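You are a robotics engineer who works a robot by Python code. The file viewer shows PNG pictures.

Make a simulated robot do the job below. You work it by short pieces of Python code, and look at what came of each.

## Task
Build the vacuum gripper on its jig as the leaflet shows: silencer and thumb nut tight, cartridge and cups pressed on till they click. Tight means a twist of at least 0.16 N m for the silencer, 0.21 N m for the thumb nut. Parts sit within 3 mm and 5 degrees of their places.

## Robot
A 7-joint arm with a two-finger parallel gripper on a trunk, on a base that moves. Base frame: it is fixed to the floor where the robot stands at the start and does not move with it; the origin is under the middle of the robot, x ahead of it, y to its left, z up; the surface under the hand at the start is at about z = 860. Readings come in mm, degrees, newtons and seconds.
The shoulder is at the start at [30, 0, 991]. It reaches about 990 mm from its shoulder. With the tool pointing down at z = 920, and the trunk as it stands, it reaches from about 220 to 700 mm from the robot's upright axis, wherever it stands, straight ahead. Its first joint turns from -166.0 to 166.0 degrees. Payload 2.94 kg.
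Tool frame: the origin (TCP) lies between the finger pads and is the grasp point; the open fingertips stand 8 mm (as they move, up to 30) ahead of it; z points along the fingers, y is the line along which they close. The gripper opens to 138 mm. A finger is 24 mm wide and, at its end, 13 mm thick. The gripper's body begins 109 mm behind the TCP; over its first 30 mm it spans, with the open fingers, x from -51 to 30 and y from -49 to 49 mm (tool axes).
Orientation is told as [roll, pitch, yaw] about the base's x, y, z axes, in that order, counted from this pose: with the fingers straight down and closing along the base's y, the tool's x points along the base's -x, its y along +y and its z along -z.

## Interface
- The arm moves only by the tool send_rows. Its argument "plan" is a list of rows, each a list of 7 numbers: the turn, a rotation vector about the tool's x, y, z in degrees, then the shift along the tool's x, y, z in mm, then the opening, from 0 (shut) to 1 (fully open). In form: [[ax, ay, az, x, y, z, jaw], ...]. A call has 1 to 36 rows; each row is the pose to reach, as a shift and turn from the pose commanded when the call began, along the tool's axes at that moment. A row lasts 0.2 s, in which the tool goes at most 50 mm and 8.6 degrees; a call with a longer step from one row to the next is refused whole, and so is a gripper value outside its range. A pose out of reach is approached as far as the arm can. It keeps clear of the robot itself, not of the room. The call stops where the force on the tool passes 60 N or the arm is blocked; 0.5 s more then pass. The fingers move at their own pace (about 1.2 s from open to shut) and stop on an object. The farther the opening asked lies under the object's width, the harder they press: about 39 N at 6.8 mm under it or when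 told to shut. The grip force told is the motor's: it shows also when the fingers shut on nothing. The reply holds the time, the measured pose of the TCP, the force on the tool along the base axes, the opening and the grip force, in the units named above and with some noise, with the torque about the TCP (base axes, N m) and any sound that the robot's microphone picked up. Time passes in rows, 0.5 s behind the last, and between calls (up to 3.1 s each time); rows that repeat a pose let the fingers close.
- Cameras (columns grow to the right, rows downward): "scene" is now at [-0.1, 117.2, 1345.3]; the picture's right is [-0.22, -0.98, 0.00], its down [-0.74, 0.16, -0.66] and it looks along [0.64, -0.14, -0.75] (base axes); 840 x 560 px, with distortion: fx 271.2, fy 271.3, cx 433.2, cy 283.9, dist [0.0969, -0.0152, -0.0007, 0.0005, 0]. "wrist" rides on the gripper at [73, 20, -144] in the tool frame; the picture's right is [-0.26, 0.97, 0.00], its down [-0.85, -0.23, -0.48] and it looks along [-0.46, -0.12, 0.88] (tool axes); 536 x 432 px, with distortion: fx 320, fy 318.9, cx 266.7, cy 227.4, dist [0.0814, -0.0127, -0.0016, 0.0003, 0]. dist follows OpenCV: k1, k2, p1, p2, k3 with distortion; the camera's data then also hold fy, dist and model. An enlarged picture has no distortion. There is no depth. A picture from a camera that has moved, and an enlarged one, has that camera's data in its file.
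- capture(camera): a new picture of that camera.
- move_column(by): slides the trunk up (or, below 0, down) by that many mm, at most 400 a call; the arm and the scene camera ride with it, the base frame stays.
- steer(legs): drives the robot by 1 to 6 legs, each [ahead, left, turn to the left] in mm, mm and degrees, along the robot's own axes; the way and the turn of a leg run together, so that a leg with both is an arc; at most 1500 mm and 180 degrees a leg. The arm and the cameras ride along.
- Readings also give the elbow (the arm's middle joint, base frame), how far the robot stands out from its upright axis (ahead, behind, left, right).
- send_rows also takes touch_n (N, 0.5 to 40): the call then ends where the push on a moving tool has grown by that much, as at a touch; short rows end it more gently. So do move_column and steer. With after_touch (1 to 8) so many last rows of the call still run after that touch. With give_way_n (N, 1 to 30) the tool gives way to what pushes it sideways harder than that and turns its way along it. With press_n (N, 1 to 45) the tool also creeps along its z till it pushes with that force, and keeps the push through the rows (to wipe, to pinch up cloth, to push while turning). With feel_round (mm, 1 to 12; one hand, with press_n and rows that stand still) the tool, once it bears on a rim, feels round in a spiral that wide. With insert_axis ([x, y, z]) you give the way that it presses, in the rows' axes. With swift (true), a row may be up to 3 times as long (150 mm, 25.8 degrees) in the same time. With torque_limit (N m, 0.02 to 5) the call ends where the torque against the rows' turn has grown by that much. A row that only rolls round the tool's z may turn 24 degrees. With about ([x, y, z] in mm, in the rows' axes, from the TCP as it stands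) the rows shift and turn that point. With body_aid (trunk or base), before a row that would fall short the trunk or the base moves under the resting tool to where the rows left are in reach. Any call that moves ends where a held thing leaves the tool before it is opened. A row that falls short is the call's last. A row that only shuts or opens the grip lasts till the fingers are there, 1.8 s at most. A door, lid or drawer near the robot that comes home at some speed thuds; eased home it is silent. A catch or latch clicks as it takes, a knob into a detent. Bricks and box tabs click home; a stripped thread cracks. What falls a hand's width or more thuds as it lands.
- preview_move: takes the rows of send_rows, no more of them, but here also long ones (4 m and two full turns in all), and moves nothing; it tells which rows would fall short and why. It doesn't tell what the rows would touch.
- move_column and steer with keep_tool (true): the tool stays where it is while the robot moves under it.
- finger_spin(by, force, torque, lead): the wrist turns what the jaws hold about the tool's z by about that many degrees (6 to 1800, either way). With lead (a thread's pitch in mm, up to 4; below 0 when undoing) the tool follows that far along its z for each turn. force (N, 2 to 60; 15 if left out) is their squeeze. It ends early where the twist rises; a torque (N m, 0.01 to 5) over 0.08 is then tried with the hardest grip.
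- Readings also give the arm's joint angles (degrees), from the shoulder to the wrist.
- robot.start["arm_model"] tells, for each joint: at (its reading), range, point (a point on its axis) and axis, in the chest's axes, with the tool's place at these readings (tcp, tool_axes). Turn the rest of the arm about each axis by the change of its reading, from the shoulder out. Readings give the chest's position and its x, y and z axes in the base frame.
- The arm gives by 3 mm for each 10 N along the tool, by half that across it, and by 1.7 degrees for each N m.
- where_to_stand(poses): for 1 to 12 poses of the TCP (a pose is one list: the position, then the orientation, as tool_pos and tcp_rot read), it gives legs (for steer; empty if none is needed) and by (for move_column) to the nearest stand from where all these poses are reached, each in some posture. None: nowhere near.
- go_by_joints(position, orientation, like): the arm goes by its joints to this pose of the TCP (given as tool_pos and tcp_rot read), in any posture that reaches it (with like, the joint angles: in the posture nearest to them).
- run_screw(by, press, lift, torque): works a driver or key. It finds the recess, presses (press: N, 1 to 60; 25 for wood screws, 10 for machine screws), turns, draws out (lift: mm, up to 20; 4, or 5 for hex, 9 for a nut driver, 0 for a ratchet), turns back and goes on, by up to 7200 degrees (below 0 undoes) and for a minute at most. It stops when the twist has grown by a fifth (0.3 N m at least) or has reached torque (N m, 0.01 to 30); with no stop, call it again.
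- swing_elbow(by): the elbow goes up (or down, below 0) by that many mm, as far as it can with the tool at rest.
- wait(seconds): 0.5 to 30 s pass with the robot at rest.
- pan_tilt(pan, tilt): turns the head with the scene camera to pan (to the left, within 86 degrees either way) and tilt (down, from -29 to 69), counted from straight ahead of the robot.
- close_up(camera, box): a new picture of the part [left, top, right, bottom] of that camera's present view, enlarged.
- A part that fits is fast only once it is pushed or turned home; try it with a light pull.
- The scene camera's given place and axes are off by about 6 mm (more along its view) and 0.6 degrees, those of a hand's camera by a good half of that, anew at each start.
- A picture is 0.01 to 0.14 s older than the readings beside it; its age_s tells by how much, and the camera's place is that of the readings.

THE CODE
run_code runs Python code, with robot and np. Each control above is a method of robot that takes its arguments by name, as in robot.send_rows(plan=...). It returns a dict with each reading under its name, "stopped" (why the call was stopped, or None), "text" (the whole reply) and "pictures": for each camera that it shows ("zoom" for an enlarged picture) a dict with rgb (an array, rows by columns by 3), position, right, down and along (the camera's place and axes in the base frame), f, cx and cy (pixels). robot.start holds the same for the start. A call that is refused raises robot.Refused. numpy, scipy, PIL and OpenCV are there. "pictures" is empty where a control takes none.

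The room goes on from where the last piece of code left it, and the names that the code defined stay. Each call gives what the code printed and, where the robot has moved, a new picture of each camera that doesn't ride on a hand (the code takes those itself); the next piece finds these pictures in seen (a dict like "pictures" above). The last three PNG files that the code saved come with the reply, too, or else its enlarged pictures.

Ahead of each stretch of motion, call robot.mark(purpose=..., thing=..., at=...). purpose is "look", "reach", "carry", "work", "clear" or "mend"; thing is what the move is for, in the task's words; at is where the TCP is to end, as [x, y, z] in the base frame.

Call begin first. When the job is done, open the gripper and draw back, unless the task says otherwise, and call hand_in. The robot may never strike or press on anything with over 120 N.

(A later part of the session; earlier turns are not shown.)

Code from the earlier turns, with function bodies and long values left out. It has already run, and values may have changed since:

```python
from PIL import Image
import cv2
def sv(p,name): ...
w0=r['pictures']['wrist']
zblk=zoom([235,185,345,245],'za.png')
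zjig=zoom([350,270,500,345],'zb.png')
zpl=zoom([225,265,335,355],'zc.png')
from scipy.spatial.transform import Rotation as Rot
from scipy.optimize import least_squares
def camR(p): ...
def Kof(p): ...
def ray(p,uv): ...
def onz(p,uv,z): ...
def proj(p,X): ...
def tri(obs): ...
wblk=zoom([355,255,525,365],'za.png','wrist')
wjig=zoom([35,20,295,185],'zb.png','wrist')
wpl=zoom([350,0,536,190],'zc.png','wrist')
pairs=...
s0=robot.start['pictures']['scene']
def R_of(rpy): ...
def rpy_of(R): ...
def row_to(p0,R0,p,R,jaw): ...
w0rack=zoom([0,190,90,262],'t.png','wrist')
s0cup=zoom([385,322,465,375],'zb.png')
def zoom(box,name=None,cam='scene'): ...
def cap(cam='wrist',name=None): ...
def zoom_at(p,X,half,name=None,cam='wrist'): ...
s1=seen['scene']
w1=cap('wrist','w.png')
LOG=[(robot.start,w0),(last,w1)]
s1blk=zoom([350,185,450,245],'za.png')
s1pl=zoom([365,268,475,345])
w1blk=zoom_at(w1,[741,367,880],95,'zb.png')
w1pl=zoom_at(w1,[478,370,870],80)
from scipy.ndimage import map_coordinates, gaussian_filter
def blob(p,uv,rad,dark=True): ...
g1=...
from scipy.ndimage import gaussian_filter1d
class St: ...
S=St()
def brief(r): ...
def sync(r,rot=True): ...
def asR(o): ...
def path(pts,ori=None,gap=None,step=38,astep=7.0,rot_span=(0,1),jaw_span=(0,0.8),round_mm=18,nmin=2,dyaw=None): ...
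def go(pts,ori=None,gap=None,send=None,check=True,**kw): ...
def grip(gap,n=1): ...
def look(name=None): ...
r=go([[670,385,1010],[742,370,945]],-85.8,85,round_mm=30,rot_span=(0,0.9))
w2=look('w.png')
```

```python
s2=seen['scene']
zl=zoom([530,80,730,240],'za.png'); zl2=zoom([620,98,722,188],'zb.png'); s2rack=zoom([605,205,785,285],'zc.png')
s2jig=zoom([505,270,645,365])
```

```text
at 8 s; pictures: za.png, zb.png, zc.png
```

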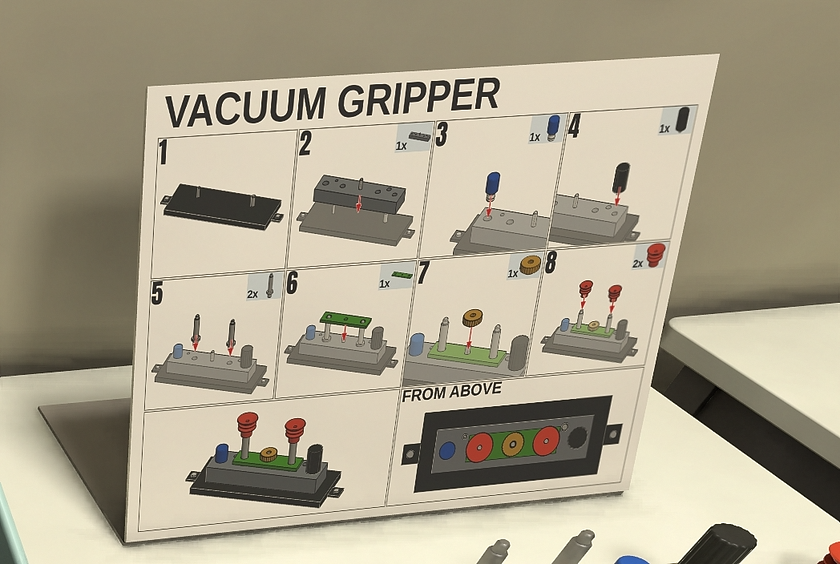

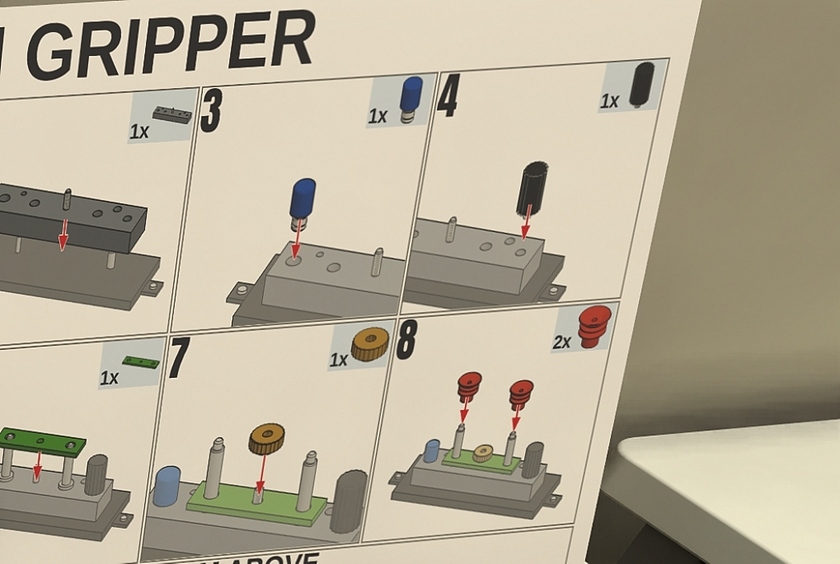

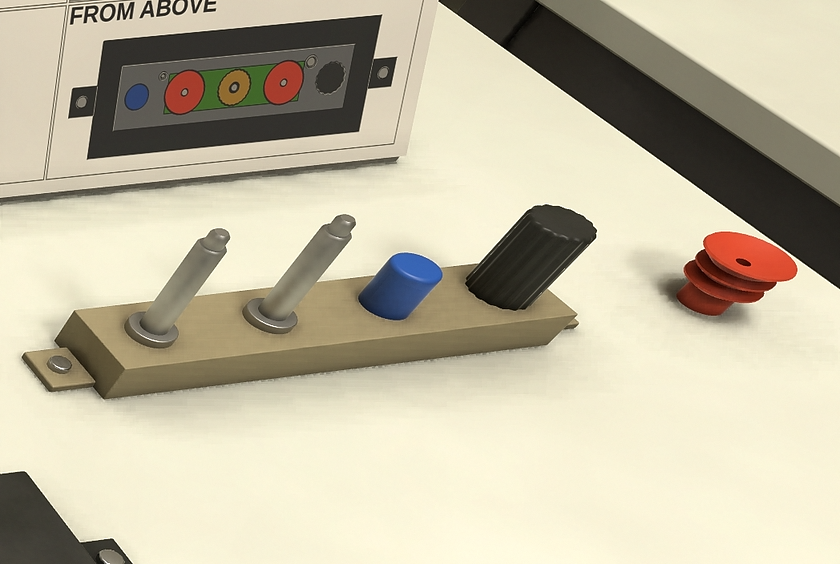

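```python
s2rack2=zoom([670,215,785,270],'za.png')
w2a=zoom([160,0,330,137],'zb.png','wrist'); w2b=zoom([200,160,390,313],'zc.png','wrist')
```

```text
at 8 s; pictures: za.png, zb.png, zc.png
```

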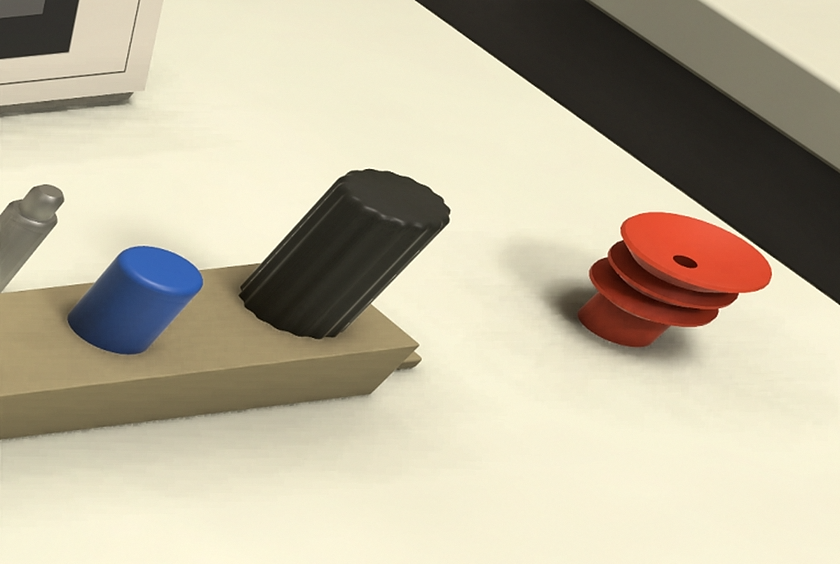

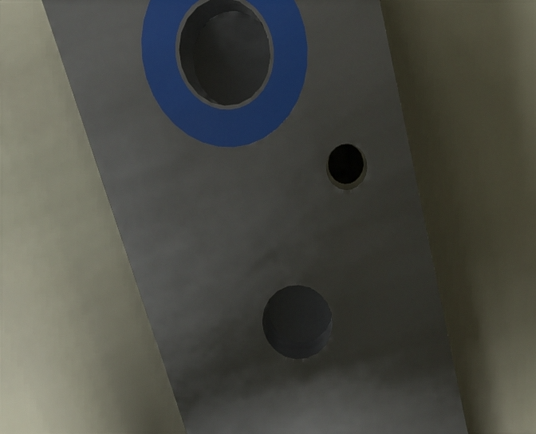

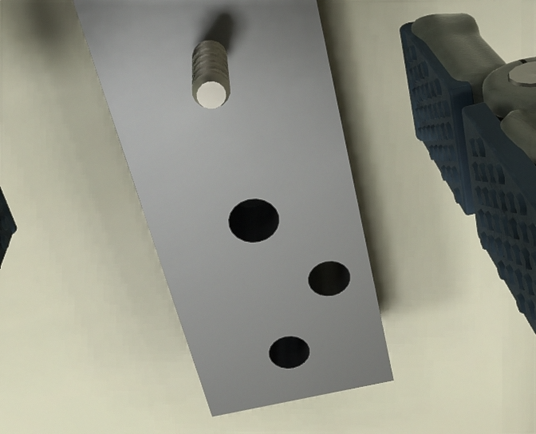

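```python
w2fL=zoom([125,195,245,292],'za.png','wrist'); w2fR=zoom([320,155,440,252],'zb.png','wrist')
def boost(p,name,g=0.5,scale=2,box=None,pts=None):
    a=(255*(np.asarray(p['rgb'],float)/255)**g).astype(np.uint8)
    x0,y0=(0,0) if box is None else box[:2]
    if box is not None: a=a[box[1]:box[3],box[0]:box[2]]
    a=cv2.resize(a,None,fx=scale,fy=scale,interpolation=cv2.INTER_CUBIC)
    if pts is not None:
        for q in np.atleast_2d(pts): cv2.circle(a,(int(round(((q[0]-x0+.5)*scale-.5)*16)),int(round(((q[1]-y0+.5)*scale-.5)*16))),20,(255,0,255),-1,cv2.LINE_AA,4)
    Image.fromarray(a).save(name)
boost(w2fL,'za.png');boost(w2fR,'zb.png')
```

```text
at 8 s; pictures: za.png, zb.png
```

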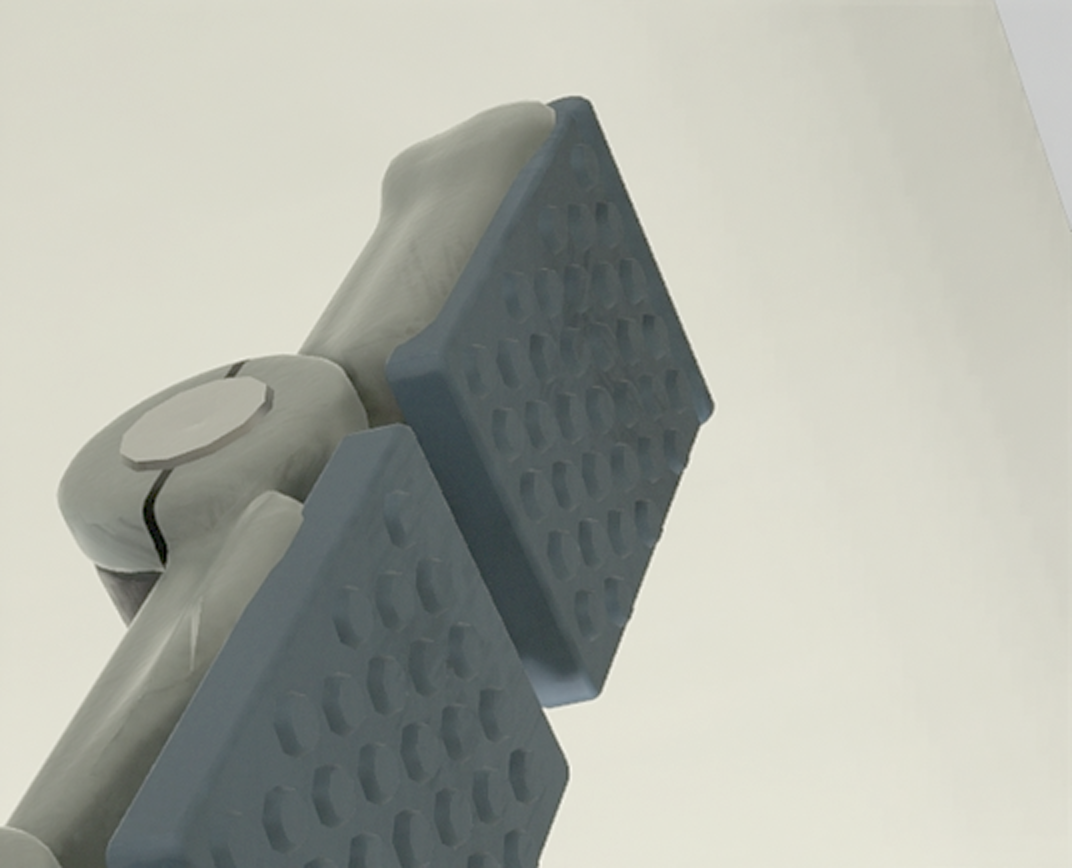

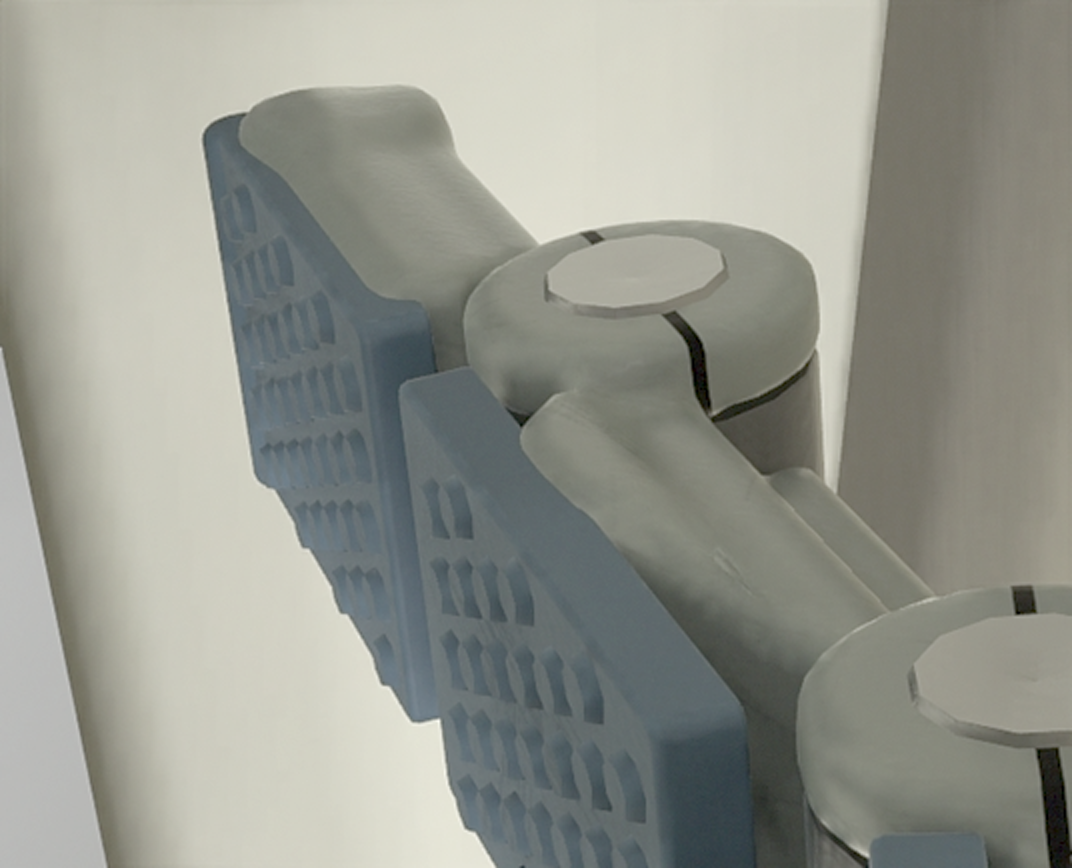

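```python
# given mount (camera axes in tool frame)
Ms=[R_of(r_['tcp_rot']).T@camR(p_) for r_,p_ in LOG]
Rm0=Rot.from_matrix(Ms).mean().as_matrix(); print(Rm0.T); print([np.degrees(Rot.from_matrix(Rm0.T@m).as_rotvec()) for m in Ms])
tm0=np.array([73,20,-144.])
def intool(p,tm=tm0,Rm=Rm0):
    q=dict(p); q['position']=tm; q['right'],q['down'],q['along']=Rm.T; return q
for nm,p,uv,y in [('L near',w2fL,(590,100),-1),('L far',w2fL,(716,407),-1),('R near',w2fR,(202,133),1),('R far',w2fR,(254,478),1),('Lt near',w2fL,(437,365),-1),('Lt far',w2fL,(598,698),-1),('Rt near',w2fR,(366,335),1),('Rt far',w2fR,(414,721),1)]:
    o,v=ray(intool(p),(uv[0]/2-.25,uv[1]/2-.25)); print(nm,o+v*(y*42.4-o[1])/v[1], o+v*(23-o[2])/v[2])
def symm(a,b,gap):
    o,v=ray(intool(a[0]),a[1]); o,w=ray(intool(b[0]),b[1]); v=v/v[2];w=w/w[2]; d=gap/(w[1]-v[1]); return o+d*v,o+d*w
h=lambda u,v:(u/2-.25,v/2-.25)
for a,b in [((590,100),(202,133)),((716,407),(254,478)),((437,365),(366,335)),((598,698),(414,721))]:
    A,B=symm((w2fL,h(*a)),(w2fR,h(*b)),84.8); print(A,B,(A+B)/2)
```

```text
[[-0.26  0.97 -0.  ]
 [-0.85 -0.23 -0.48]
 [-0.46 -0.12  0.88]]
[array([ 0.01, -0.04,  0.01]), array([ 0.03, -0.01, -0.03]), array([-0.04,  0.05,  0.02])]
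L near [  9.01 -42.4   26.43] [ 10.3  -41.14  23.  ]
L far [-14.86 -42.4   25.93] [-13.35 -41.32  23.  ]
R near [14.32 42.4   9.82] [ 9.29 44.32 23.  ]
R far [-8.64 42.4  12.03] [-14.38  43.98  23.  ]
Lt near [ 10.57 -42.4  -10.91] [ -5.33 -58.3   23.  ]
Lt far [-12.64 -42.4  -10.38] [-34.03 -57.99  23.  ]
Rt near [ 17.73  42.4  -27.75] [-6.4  52.18 23.  ]
Rt far [ -3.39  42.4  -25.98] [-35.09  51.7   23.  ]
[ 10.78 -40.67  21.7 ] [ 9.78 44.13 21.7 ] [10.28  1.73 21.7 ]
[-12.84 -40.97  22.02] [-13.87  43.83  22.02] [-13.35   1.43  22.02]
[ 12.87 -40.1  -15.81] [ 12.05  44.7  -15.81] [ 12.46   2.3  -15.81]
[ -9.75 -40.29 -14.89] [-10.57  44.51 -14.89] [-10.16   2.11 -14.89]
at 8 s; pictures: none, as the robot has not moved
```

```python
def fitcirc(p,uv,z,r,w=None,arc=None,iters=3,n=72,fixr=False,sign=0,ret=False):
    img=np.asarray(p['rgb'],float); img=np.stack([gaussian_filter(img[...,i],0.8) for i in range(3)],-1)
    c=onz(p,uv,z)[:2]; w=w or r*0.35; H,Wd=img.shape[:2]
    th=np.radians(np.linspace(0,360,n,endpoint=False) if arc is None else np.concatenate([np.linspace(a,b,n) for a,b in np.atleast_2d(arc)]))
    for it in range(iters):
        rr=np.linspace(r-w,r+w,61); P=np.stack([c[0]+np.outer(np.cos(th),rr),c[1]+np.outer(np.sin(th),rr),np.full((len(th),61),z)],-1)
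        q=proj(p,P.reshape(-1,3)); ok=((q[:,0]>1)&(q[:,0]<Wd-2)&(q[:,1]>1)&(q[:,1]<H-2)).reshape(len(th),61).all(1)
        v=np.stack([map_coordinates(img[...,i],[q[:,1],q[:,0]],order=3,mode='nearest') for i in range(3)],-1).reshape(len(th),61,3)
        d=gaussian_filter1d(v,1.5,axis=1,order=1,mode='nearest'); g=np.linalg.norm(d,axis=2) if sign==0 else sign*d.sum(2)
        k=np.clip(g.argmax(1),1,59); i=np.arange(len(th)); a,b,e=g[i,k-1],g[i,k],g[i,k+1]
        re=rr[k]+np.clip(0.5*(a-e)/(a-2*b+e-1e-9),-1,1)*(rr[1]-rr[0]); E=(c+np.stack([np.cos(th),np.sin(th)],1)*re[:,None])[ok]
        r_=r
        f=least_squares(lambda x:np.linalg.norm(E-x[:2],axis=1)-(r_ if fixr else x[2]),[c[0],c[1],r],loss='cauchy',f_scale=0.25 if it==0 else 0.1)
        c=f.x[:2]; r=r if fixr else f.x[2]; w=max(w*0.6,0.5)
    out=proj(p,[c[0],c[1],z])[0],np.r_[c,z],r,float(np.median(np.abs(f.fun)))
    return out+(proj(p,np.c_[E,np.full(len(E),z)]),) if ret else out
OBS=[] # (view id, cam, picture, point name, uv, sigma_px)
def addc(vid,p,name,uv,z,r,**k):
    u,X,rr,e=fitcirc(p,uv,z,r,**k); OBS.append((vid,p,name,u,0.35)); print(vid,name,u,X,round(rr,2),round(e,3))
def addp(vid,p,name,uv,s=0.8): OBS.append((vid,p,name,np.array(uv,float),s))
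rad={'blk_sil':5,'blk_bigdow':5,'blk_stemR':6,'blk_stemL':6,'blk_smdow':3.3}
w2px={'blk_sil':(w2b,(289,352)),'blk_bigdow':(w2b,(329,278)),'blk_stemR':(w2b,(254,220)),'blk_stemL':(w2a,(297,322)),'blk_smdow':(w2a,(346.5,166))}
for k in rad:
    addc('s0',zblk,k,pairs[k][0][1],884,rad[k]); addc('s1',s1blk,k,g1[k][0],884,rad[k]); addc('w0',wblk,k,pairs[k][1][1],884,rad[k]); addc('w1',w1blk,k,g1[k][1],884,rad[k])
    if k!='blk_smdow': addc('w2',w2px[k][0],k,w2px[k][1],884,rad[k])
addc('s0',zblk,'blk_cart',(143.5,305),884,13.5,w=2.5);addc('s1',s1blk,'blk_cart',(146,301),884,13.5,w=2.5);addc('w1',w1blk,'blk_cart',(425,202.5),884,13.5,w=2.5);addc('w2',w2a,'blk_cart',(225,52),884,13.5,w=2.5)
sv(s1pl,'za.png');sv(w1pl,'zb.png');sv(s2jig,'zc.png')
```

```text
s0 blk_sil [659.76 219.8 ] [750.22 279.86 884.  ] 5.46 0.032
s1 blk_sil [643.97 213.78] [751.36 280.92 884.  ] 5.48 0.027
w0 blk_sil [ 90.61 272.82] [764.06 285.89 884.  ] 5.5 0.029
w1 blk_sil [142.7  274.57] [759.51 281.87 884.  ] 5.41 0.026
w2 blk_sil [288.8  352.05] [756.05 278.68 884.  ] 5.67 0.022
s0 blk_bigdow [599.36 207.28] [763.38 301.85 884.  ] 5.34 0.041
s1 blk_bigdow [575.63 200.79] [764.57 302.96 884.  ] 5.38 0.034
w0 blk_bigdow [137.05 283.38] [777.84 308.28 884.  ] 5.41 0.029
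w1 blk_bigdow [184.87 283.37] [773.22 304.15 884.  ] 5.32 0.028
w2 blk_bigdow [328.72 278.33] [770.05 301.38 884.  ] 5.58 0.015
s0 blk_stemR [537.6  239.93] [746.72 322.48 884.  ] 6.23 0.035
s1 blk_stemR [526.02 234.4 ] [747.91 323.66 884.  ] 6.26 0.044
w0 blk_stemR [177.28 252.16] [761.18 329.65 884.  ] 6.33 0.028
w1 blk_stemR [208.92 257.61] [756.6  325.28 884.  ] 6.25 0.024
w2 blk_stemR [253.37 220.43] [752.99 323.05 884.  ] 6.5 0.017
s0 blk_stemL [273.69 283.33] [739.48 411.61 884.  ] 6.23 0.045
s1 blk_stemL [271.12 278.95] [740.71 413.11 884.  ] 6.25 0.036
w0 blk_stemL [365.9  207.23] [755.17 421.23 884.  ] 6.34 0.043
w1 blk_stemL [353.08 220.73] [750.55 416.26 884.  ] 6.26 0.028
w2 blk_stemL [297.03 322.2 ] [746.57 415.95 884.  ] 6.59 0.026
s0 blk_smdow [210.99 270.45] [752.56 434.57 884.  ] 3.4 0.056
s1 blk_smdow [200.29 265.57] [753.84 436.11 884.  ] 3.39 0.023
w0 blk_smdow [414.5  218.21] [768.93 444.65 884.  ] 3.4 0.034
w1 blk_smdow [397.04 229.78] [764.15 439.51 884.  ] 3.3 0.024
s0 blk_cart [143.03 304.14] [736.43 454.38 884.  ] 13.41 0.023
s1 blk_cart [145.24 300.28] [737.65 455.85 884.  ] 13.41 0.019
w1 blk_cart [424.7  202.74] [747.89 459.7  884.  ] 13.66 0.027
w2 blk_cart [224.16  52.27] [743.47 460.44 884.  ] 13.95 0.017
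at 8 s; pictures: za.png, zb.png, zc.png
```

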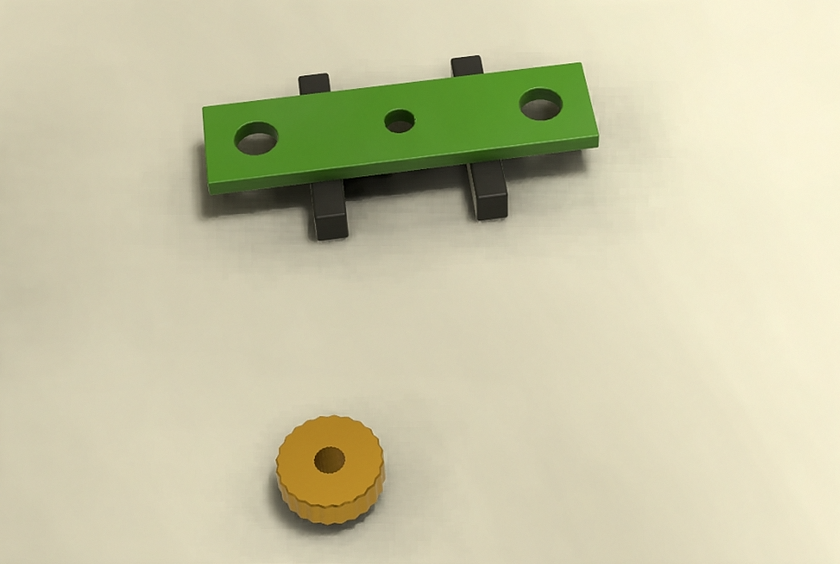

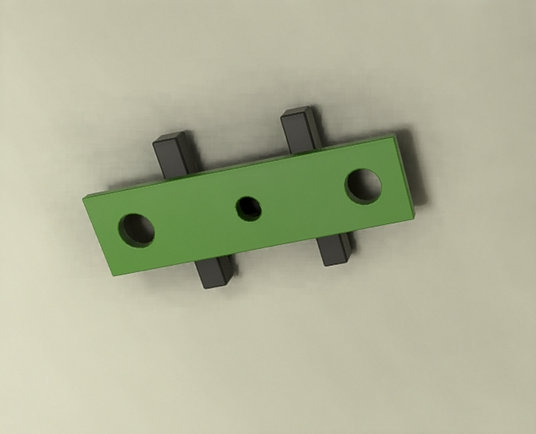

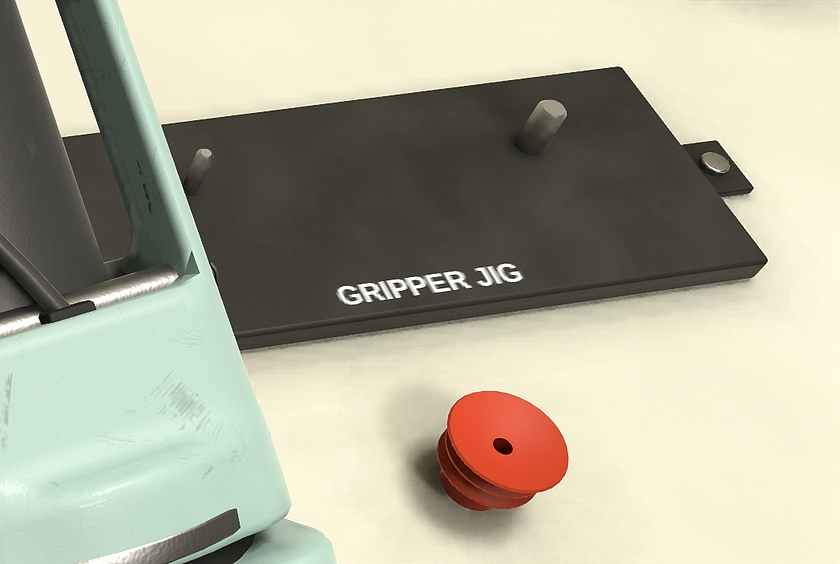

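```python
for k,r_,a,b in [('pl_L',7,(256,138),(363,186)),('pl_M',4.8,(399.5,121),(248.5,209)),('pl_R',7,(541,104),(136,230.5))]:
    addc('s0',zpl,k,pairs[k][0][1],874,r_,w=1.2);addc('w0',wpl,k,pairs[k][1][1],874,r_,w=1.2);addc('s1',s1pl,k,a,874,r_,w=1.2);addc('w1',w1pl,k,b,874,r_,w=1.2)
addc('s0',zpl,'nut',(237,435),870,4.2,w=1);addc('w0',wpl,'nut',(345,68.5),870,4.2,w=1);addc('s1',s1pl,'nut',(329.5,460),870,4.2,w=1);addp('w1',w1,'nut',(179,51),0.6)
addc('s0',zjig,'jig_dot',(191,385.5),870,7,w=1.5);addc('w0',wjig,'jig_dot',(390,124.5),870,7,w=1.5)
for k,a in [('jig_smtop',(205.5,152.5)),('jig_bigtop',(554,107)),('jig_FR',(621,67)),('jig_NR',(768,262)),('jig_boltR',(715,161)),('jig_FL',None),('jig_NL',None),('jig_boltL',None)]:
    addp('s0',zjig,k,pairs[k][0][1],1.2);addp('w0',wjig,k,pairs[k][1][1],1.0)
    if a: addp('s2',s2jig,k,a,1.2)
addp('w1',w1,'jig_boltL',(14,101),1.0)
addc('s0',s0cup,'cup1',(402,268),892,18,w=2);addc('s2',s2jig,'cup1',(508,441),892,18,w=2)
FING=[((w2fL,h(590,100)),(w2fR,h(202,133)),(w2fL,h(716,407)),(w2fR,h(254,478)),84.8)]
def corr(p,c,e=None):
    R=camR(p); q=dict(p); pos=np.array(p['position'])+R@c[3:]; R=R@Rot.from_rotvec(np.radians(c[:3])).as_matrix()
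    if e is not None: pos=pos+e[3:]; R=Rot.from_rotvec(np.radians(e[:3])).as_matrix()@R
    q['position']=pos;q['right'],q['down'],q['along']=R.T; return q
LEVEL=[['blk_sil','blk_bigdow','blk_stemR','blk_stemL','blk_smdow','blk_cart'],['pl_L','pl_M','pl_R'],['jig_dot','jig_FL','jig_FR','jig_NL','jig_NR']]
READ={'w0':LOG[0][0],'w1':LOG[1][0],'w2':LOG[2][0]}
EXTRA=[]
def bundle(verbose=True):
    vids=sorted({o[0] for o in OBS}); names=sorted({o[2] for o in OBS})
    X0=np.array([tri([(o[1],o[3]) for o in OBS if o[2]==n])[0] for n in names])
    groups={}
    for o in OBS: groups.setdefault((o[0],id(o[1])),[]).append(o)
    first={v:[o[1] for o in OBS if o[0]==v][0] for v in vids}
    def un(x): return {'w':x[:6],'s':x[6:12]},dict(zip(vids,x[12:12+6*len(vids)].reshape(-1,6))),dict(zip(names,x[12+6*len(vids):].reshape(-1,3)))
    def f(x):
        C,E,P=un(x); res=[]
        for (v,_),os_ in groups.items():
            q=corr(os_[0][1],C[v[0]],E[v]); res.append(((proj(q,[P[o[2]] for o in os_])-np.array([o[3] for o in os_]))/np.array([o[4] for o in os_])[:,None]).ravel())
        res+= [C['w']/np.array([.35,.35,.35,2.5,2.5,4]),C['s']/np.array([.5,.5,.5,4,4,7])]
        for v in vids:
            res.append(E[v]/np.array([.04,.04,.04,1,1,1]))
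            if v in READ: # the TCP reading is a second measure of the same place
                Rt=camR(first[v])@Rm0.T; res.append((first[v]['position']+E[v][3:]-Rt@tm0-np.array(READ[v]['tool_pos']))/0.8)
        for L in LEVEL:
            z=np.array([P[n][2] for n in L if n in P]); res.append((z-z.mean())/(0.5 if 'jig_dot' in L else 0.08))
        for a,b,c,d,gap in FING:
            def sm(a,b):
                o,v=ray(corr(intool(a[0]),C['w']),a[1]);o,w=ray(corr(intool(b[0]),C['w']),b[1]);v=v/v[2];w=w/w[2];t=gap/(w[1]-v[1]);return o+t*v,o+t*w
            A,B=sm(a,b);Cc,D=sm(c,d);m=(A+B+Cc+D)/4; res.append([m[0]/0.7,m[1]/0.3,(A[0]+Cc[0]-B[0]-D[0])/2/0.4])
        for e in EXTRA: res.append(np.atleast_1d(e(P,C)))
        return np.concatenate(res)
    s=least_squares(f,np.r_[np.zeros(12+6*len(vids)),X0.ravel()],loss='soft_l1',f_scale=2,x_scale='jac'); C,E,P=un(s.x)
    sd=np.sqrt(np.diag(np.linalg.inv(s.jac.T@s.jac))); _,_,Ps=un(sd)
    print('rms',np.sqrt(np.mean(s.fun**2)),'w',C['w'],'+-',sd[:6],'\n s',C['s'],'+-',sd[6:12])
    if verbose:
        for v in vids: print(v,E[v])
        for n in names: print(n,P[n],Ps[n])
    return C,E,P
C,E,P=bundle()
print('cam in tool',corr(intool(w2),C['w'])['position'])
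```

```text
s0 pl_L [284.07 152.42] [469.49 404.89 874.  ] 6.79 0.047
w0 pl_L [351.39 314.81] [478.61 417.42 874.  ] 6.91 0.068
s1 pl_L [255.84 137.91] [470.2 406.6 874. ] 6.85 0.049
w1 pl_L [362.31 186.57] [475.53 411.66 874.  ] 7.01 0.049
s0 pl_M [415.23 137.2 ] [466.82 360.31 874.  ] 4.78 0.036
w0 pl_M [264.01 331.11] [475.3  371.57 874.  ] 4.86 0.026
s1 pl_M [399.06 120.7 ] [467.52 361.93 874.  ] 4.85 0.04
w1 pl_M [248.14 208.64] [472.26 366.23 874.  ] 4.97 0.028
s0 pl_R [544.43 122.21] [464.13 315.72 874.  ] 6.8 0.05
w0 pl_R [178.31 347.07] [471.98 325.68 874.  ] 6.99 0.062
s1 pl_R [540.34 103.75] [464.82 317.2  874.  ] 6.85 0.035
w1 pl_R [135.93 230.36] [469.   320.69 874.  ] 7.04 0.06
s0 nut [236.9  434.63] [353.25 400.79 870.  ] 4.22 0.019
w0 nut [344.21  68.42] [359.03 414.45 870.  ] 4.33 0.032
s1 nut [329.17 459.56] [353.68 402.35 870.  ] 4.23 0.021
s0 jig_dot [190.74 385.11] [315.63 148.89 870.  ] 6.63 0.073
w0 jig_dot [389.53 124.29] [318.68 156.27 870.  ] 6.92 0.112
s0 cup1 [401.04 266.85] [240.34  82.26 892.  ] 17.62 0.029
s2 cup1 [507.05 440.3 ] [241.68  87.52 892.  ] 17.69 0.081
rms 0.43416625870209713 w [-0.21  0.11 -0.51 -2.03 -2.31  1.23] +- [0.11 0.08 0.1  0.45 1.55 2.84] 
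 s [-0.05 -0.04  0.04 -4.28 -3.66 -6.42] +- [0.11 0.08 0.09 1.25 2.32 2.64]
s0 [ 0.   -0.   -0.03 -0.16 -0.    0.33]
s1 [ 0.    0.    0.02  0.39 -0.04 -0.13]
s2 [-0.01  0.    0.01 -0.1   0.26  0.03]
w0 [-0.   -0.    0.02 -1.01  0.02 -1.09]
w1 [ 0.   -0.   -0.01 -2.28  0.85  0.26]
w2 [-0.   -0.   -0.01 -1.21  0.34 -0.41]
blk_bigdow [767.29 307.67 888.49] [0.74 0.67 3.32]
blk_cart [740.33 461.23 888.54] [0.78 0.69 3.32]
blk_sil [753.95 285.53 888.51] [0.72 0.66 3.32]
blk_smdow [756.78 441.37 888.47] [0.8  0.7  3.32]
blk_stemL [743.65 418.29 888.44] [0.75 0.67 3.32]
blk_stemR [750.61 328.46 888.48] [0.72 0.65 3.32]
cup1 [244.36  86.46 890.05] [0.93 0.86 3.24]
jig_FL [404.59 184.44 872.32] [0.93 0.72 3.27]
jig_FR [388.85 -63.92 872.18] [1.05 1.07 3.26]
jig_NL [311.29 190.68 872.31] [0.86 0.77 3.26]
jig_NR [295.39 -57.93 872.2 ] [1.03 1.09 3.26]
jig_bigtop [360.74  -4.72 894.94] [0.99 1.   3.31]
jig_boltL [358.69 200.27 867.44] [0.84 0.72 3.31]
jig_boltR [341.65 -73.86 867.65] [1.08 1.16 3.34]
jig_dot [317.47 154.06 873.16] [0.79 0.71 3.22]
jig_smtop [369.28 129.25 894.1 ] [0.91 0.77 3.3 ]
nut [354.56 407.38 874.84] [0.77 0.63 3.2 ]
pl_L [471.87 411.67 878.48] [0.7  0.55 3.21]
pl_M [469.1  366.78 878.48] [0.67 0.53 3.21]
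pl_R [466.31 321.83 878.49] [0.65 0.52 3.21]
cam in tool [  74.93   18.42 -141.82]
at 8 s; pictures: none, as the robot has not moved
```

```python
def cz(p,vid=None): 
    cam='s' if p['rgb'].shape[1]>600 else 'w'
    return corr(p,C[cam],E.get(vid))
def z_on_vertical(p,uv,xy):
    o,v=ray(p,uv); t=np.dot(np.array(xy[:2])-o[:2],v[:2])/np.dot(v[:2],v[:2]); return o+t*v
q=cz(s1blk,'s1'); cs=[onz(q,uv,888.5) for uv in [(86,267),(670,167.5),(712,246),(106,352.5)]]
print(np.array(cs),np.linalg.norm(cs[0]-cs[1]),np.linalg.norm(cs[1]-cs[2]),np.mean(cs,0)); print('bottom',z_on_vertical(q,(121,420),cs[3]),z_on_vertical(q,(711,312),cs[2]),'stud',z_on_vertical(q,(393.5,199),np.mean(cs,0)))
def tcp_est(p,vid): return p['position']+E[vid][3:]-camR(p)@Rm0.T@tm0
print(tcp_est(w2,'w2'),S.p, tcp_est(w1,'w1'),tcp_est(w0,'w0'))
S.p=0.5*(tcp_est(w2,'w2')+S.p-np.array([0.3,0.6,1.4]))
bc=(P['blk_stemL']+P['blk_stemR'])/2
robot.mark(purpose='reach',thing='manifold block',at=[bc[0],bc[1],896])
r=go([[bc[0],bc[1],925],[bc[0],bc[1],896]],-85.57,70,step=22,round_mm=6)
w3=look('w.png'); w3a=zoom([160,0,330,137],None,'wrist'); w3b=zoom([200,160,400,321],None,'wrist')
r=grip(40)
w4=look('w2.png')
```

```text
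[[764.47 479.98 888.5 ]
 [780.78 270.37 888.5 ]
 [729.5  266.34 888.5 ]
 [713.9  475.73 888.5 ]] 210.25103975763736 51.42944938483641 [747.16 373.11 888.5 ]
bottom [713.88 476.07 860.64] [729.56 266.6  860.98] stud [747.18 373.28 911.22]
[743.37 369.13 943.27] [742. 370. 945.] [ 451.07  483.28 1140.62] [ 391.04  184.7  1140.7 ]
t 9.0 pos [747.8, 374.2, 896.5] rot [-0.2, 0.0, -85.8] F [0.1, 0.0, -0.4] T [0.0, -0.03, 0.02] gap 69.7 grip 0.0 q [-5.5, 53.9, 2.7, 42.9, -2.2, 83.4, 93.2] stop None
  >> joints allow a turn about the tool's z of: [90.0, -280.0]
   rows 3 cmd [747.13 373.38 896.  ] read-cmd [0.67 0.82 0.5 ]
   cam in tool (cmd) [  72.77   22.96 -145.7 ] (read) [  72.09   21.43 -145.28]
t 9.7 pos [747.2, 373.5, 897.2] rot [-0.2, 0.0, -85.8] F [-0.1, -0.5, 0.1] T [0.02, 0.07, 0.0] gap 52.3 grip 38.9 q [-5.4, 53.8, 2.7, 42.9, -2.2, 83.6, 93.1] stop None
  >> mean force: [-0.25, 0.12, 0.29]
  >> joints allow a turn about the tool's z of: [90.0, -280.0]
   cam in tool (cmd) [  72.39   21.33 -147.2 ] (read) [  72.36   20.45 -146.07]
at 10 s; pictures: scene, w.png, w2.png
```

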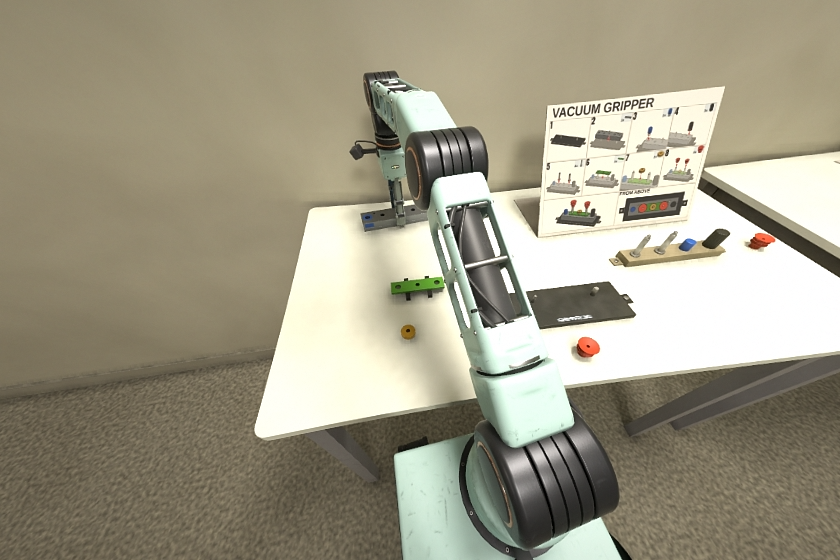

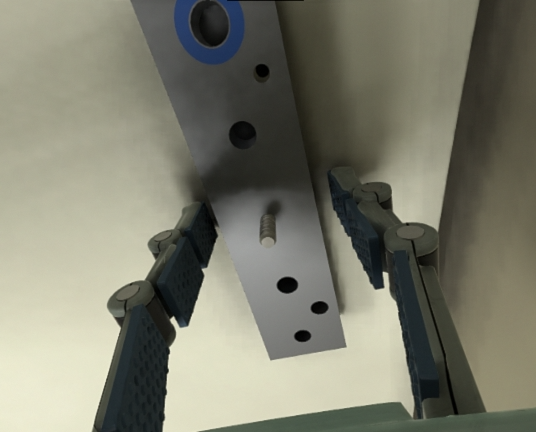

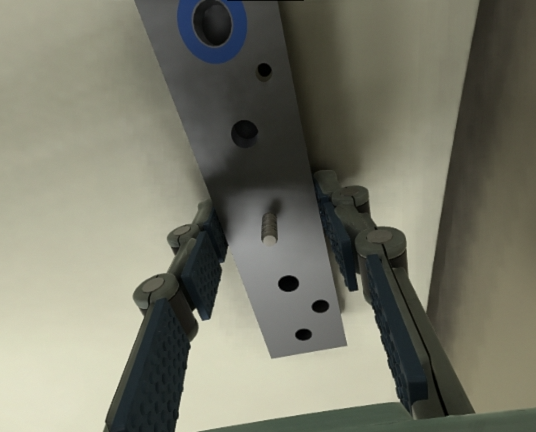

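```python
w4a=zoom([160,0,330,137],None,'wrist'); w4b=zoom([200,215,380,360],None,'wrist')
robot.mark(purpose='carry',thing='manifold block',at=[350,63,908])
r=go([[742,373,945],[640,370,985],[390,362,985]],-93.6,round_mm=15,rot_span=(0.2,1))
w5=look('w.png'); print(r['trunk travel left (down, up)'])
```

```text
t 13.2 pos [388.8, 361.3, 984.7] rot [0.0, 0.2, -93.4] F [-0.3, 0.7, -7.5] T [0.02, 0.01, -0.02] gap 52.3 grip 39.0 q [-41.0, -12.2, -25.2, 122.0, -5.4, 69.0, 111.7] stop None
  >> joints allow a turn about the tool's z of: [60.0, -350.0]
   rows 11 cmd [390. 362. 985.] read-cmd [-1.2 -0.7 -0.3]
   cam in tool (cmd) [  71.44   20.66 -145.3 ] (read) [  72.64   22.06 -145.35]
[-211.0, 242.0]
at 13 s; pictures: scene, w.png
```

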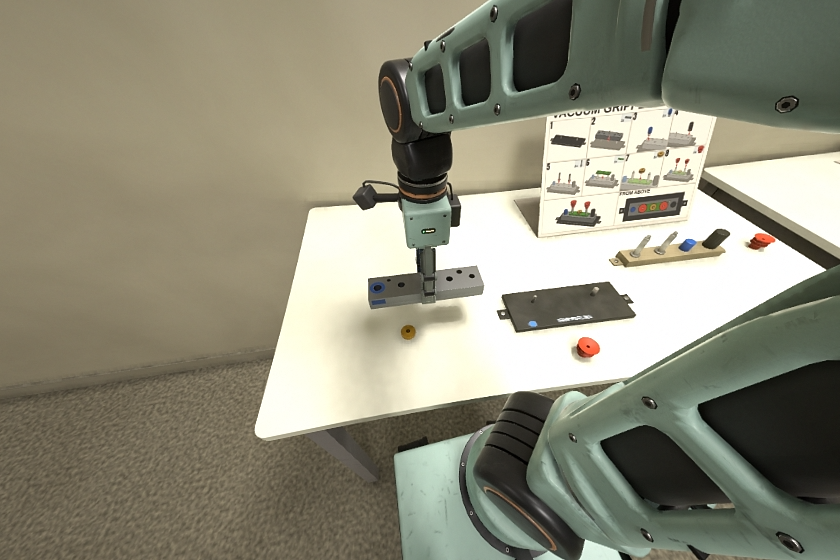

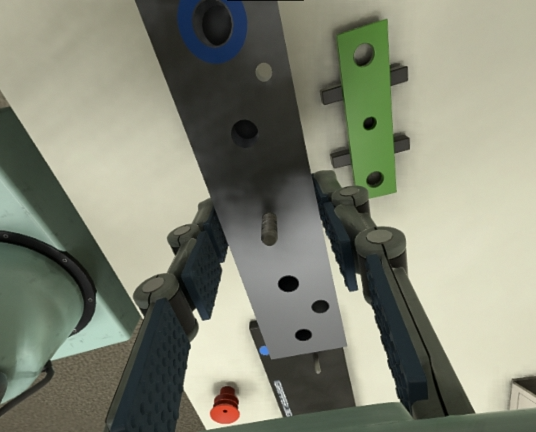

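```python
s3=seen['scene']
w5pl=zoom([300,10,500,200],None,'wrist'); w5a=zoom([160,0,330,160],None,'wrist'); w5b=zoom([200,215,380,360],None,'wrist'); w5c=zoom([200,320,340,432],'za.png','wrist')
s3jig=zoom([495,270,645,365]); s3blk=zoom([360,235,490,320],'zb.png')
r=robot.steer(legs=[[-60.5,-298,0]]); brief(r); print(r['robot x, y, heading']); S.last=r; sync(r)
w6=look('w.png')
```

```text
t 16.2 pos [328.6, 64.8, 984.6] rot [0.1, 0.2, -93.1] F [-0.4, 0.4, -7.8] T [0.01, -0.01, 0.02] gap 52.3 grip 38.4 q [-40.9, -12.1, -25.2, 121.9, -5.3, 69.0, 111.7] stop None
[1.2, -2.5, 0.3]
   cam in tool (cmd) [  72.76   21.38 -145.41] (read) [  72.76   21.38 -145.41]
at 16 s; pictures: scene, za.png, zb.png, w.png
```

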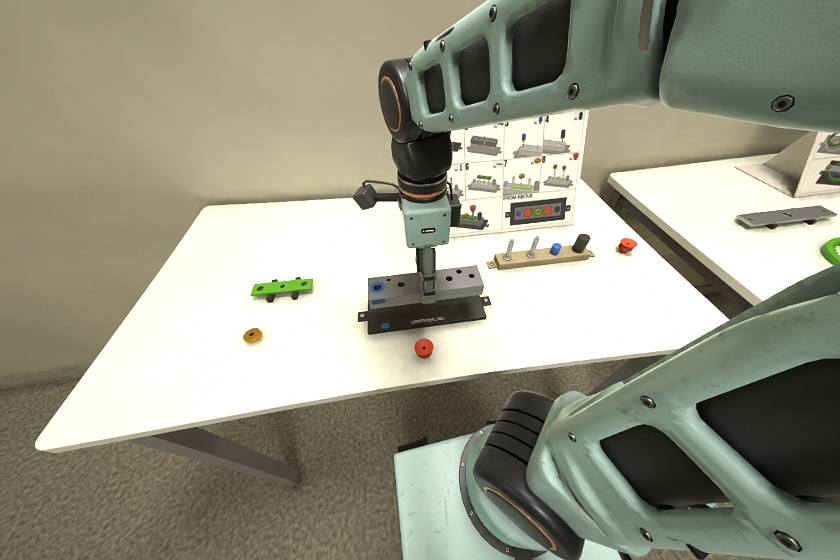

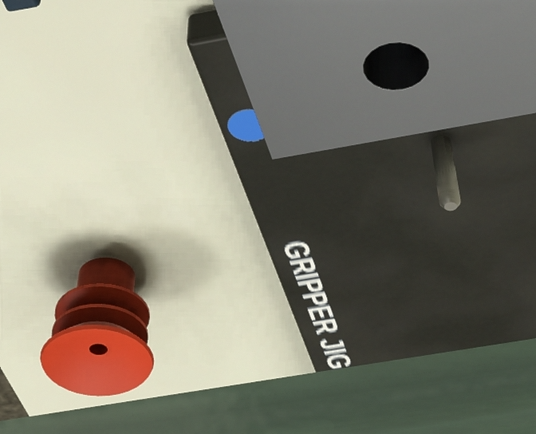

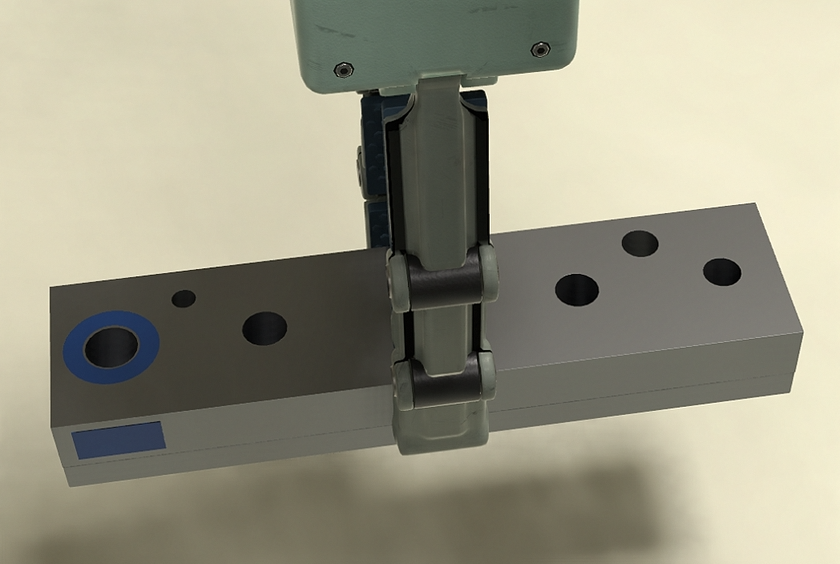

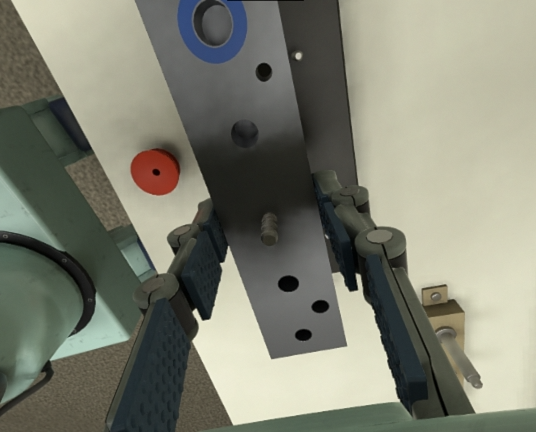

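```python
s4=seen['scene']
s4rack=zoom([480,215,600,285],'za.png'); s4cup2=zoom([570,215,660,275],'zb.png'); s4jig=zoom([350,255,500,365]); s4pl=zoom([225,265,335,355])
w6a=zoom([235,10,355,107],None,'wrist'); w6cup=zoom([105,130,205,211],None,'wrist'); w6rack=zoom([390,275,536,400],None,'wrist'); w6b=zoom([200,215,380,360],None,'wrist'); w6c=zoom([160,0,330,160],None,'wrist')
def sheet(ps,name,cols=2,g=0.75):
    ims=[(255*(np.asarray(p['rgb'],float)/255)**g).astype(np.uint8) for p in ps]
    while len(ims)%cols: ims.append(np.zeros_like(ims[0]))
    Image.fromarray(np.vstack([np.hstack(ims[i:i+cols]) for i in range(0,len(ims),cols)])).save(name)
sheet([w6a,w6cup,w6rack,w0rack],'zc.png')
```

```text
at 16 s; pictures: za.png, zb.png, zc.png
```

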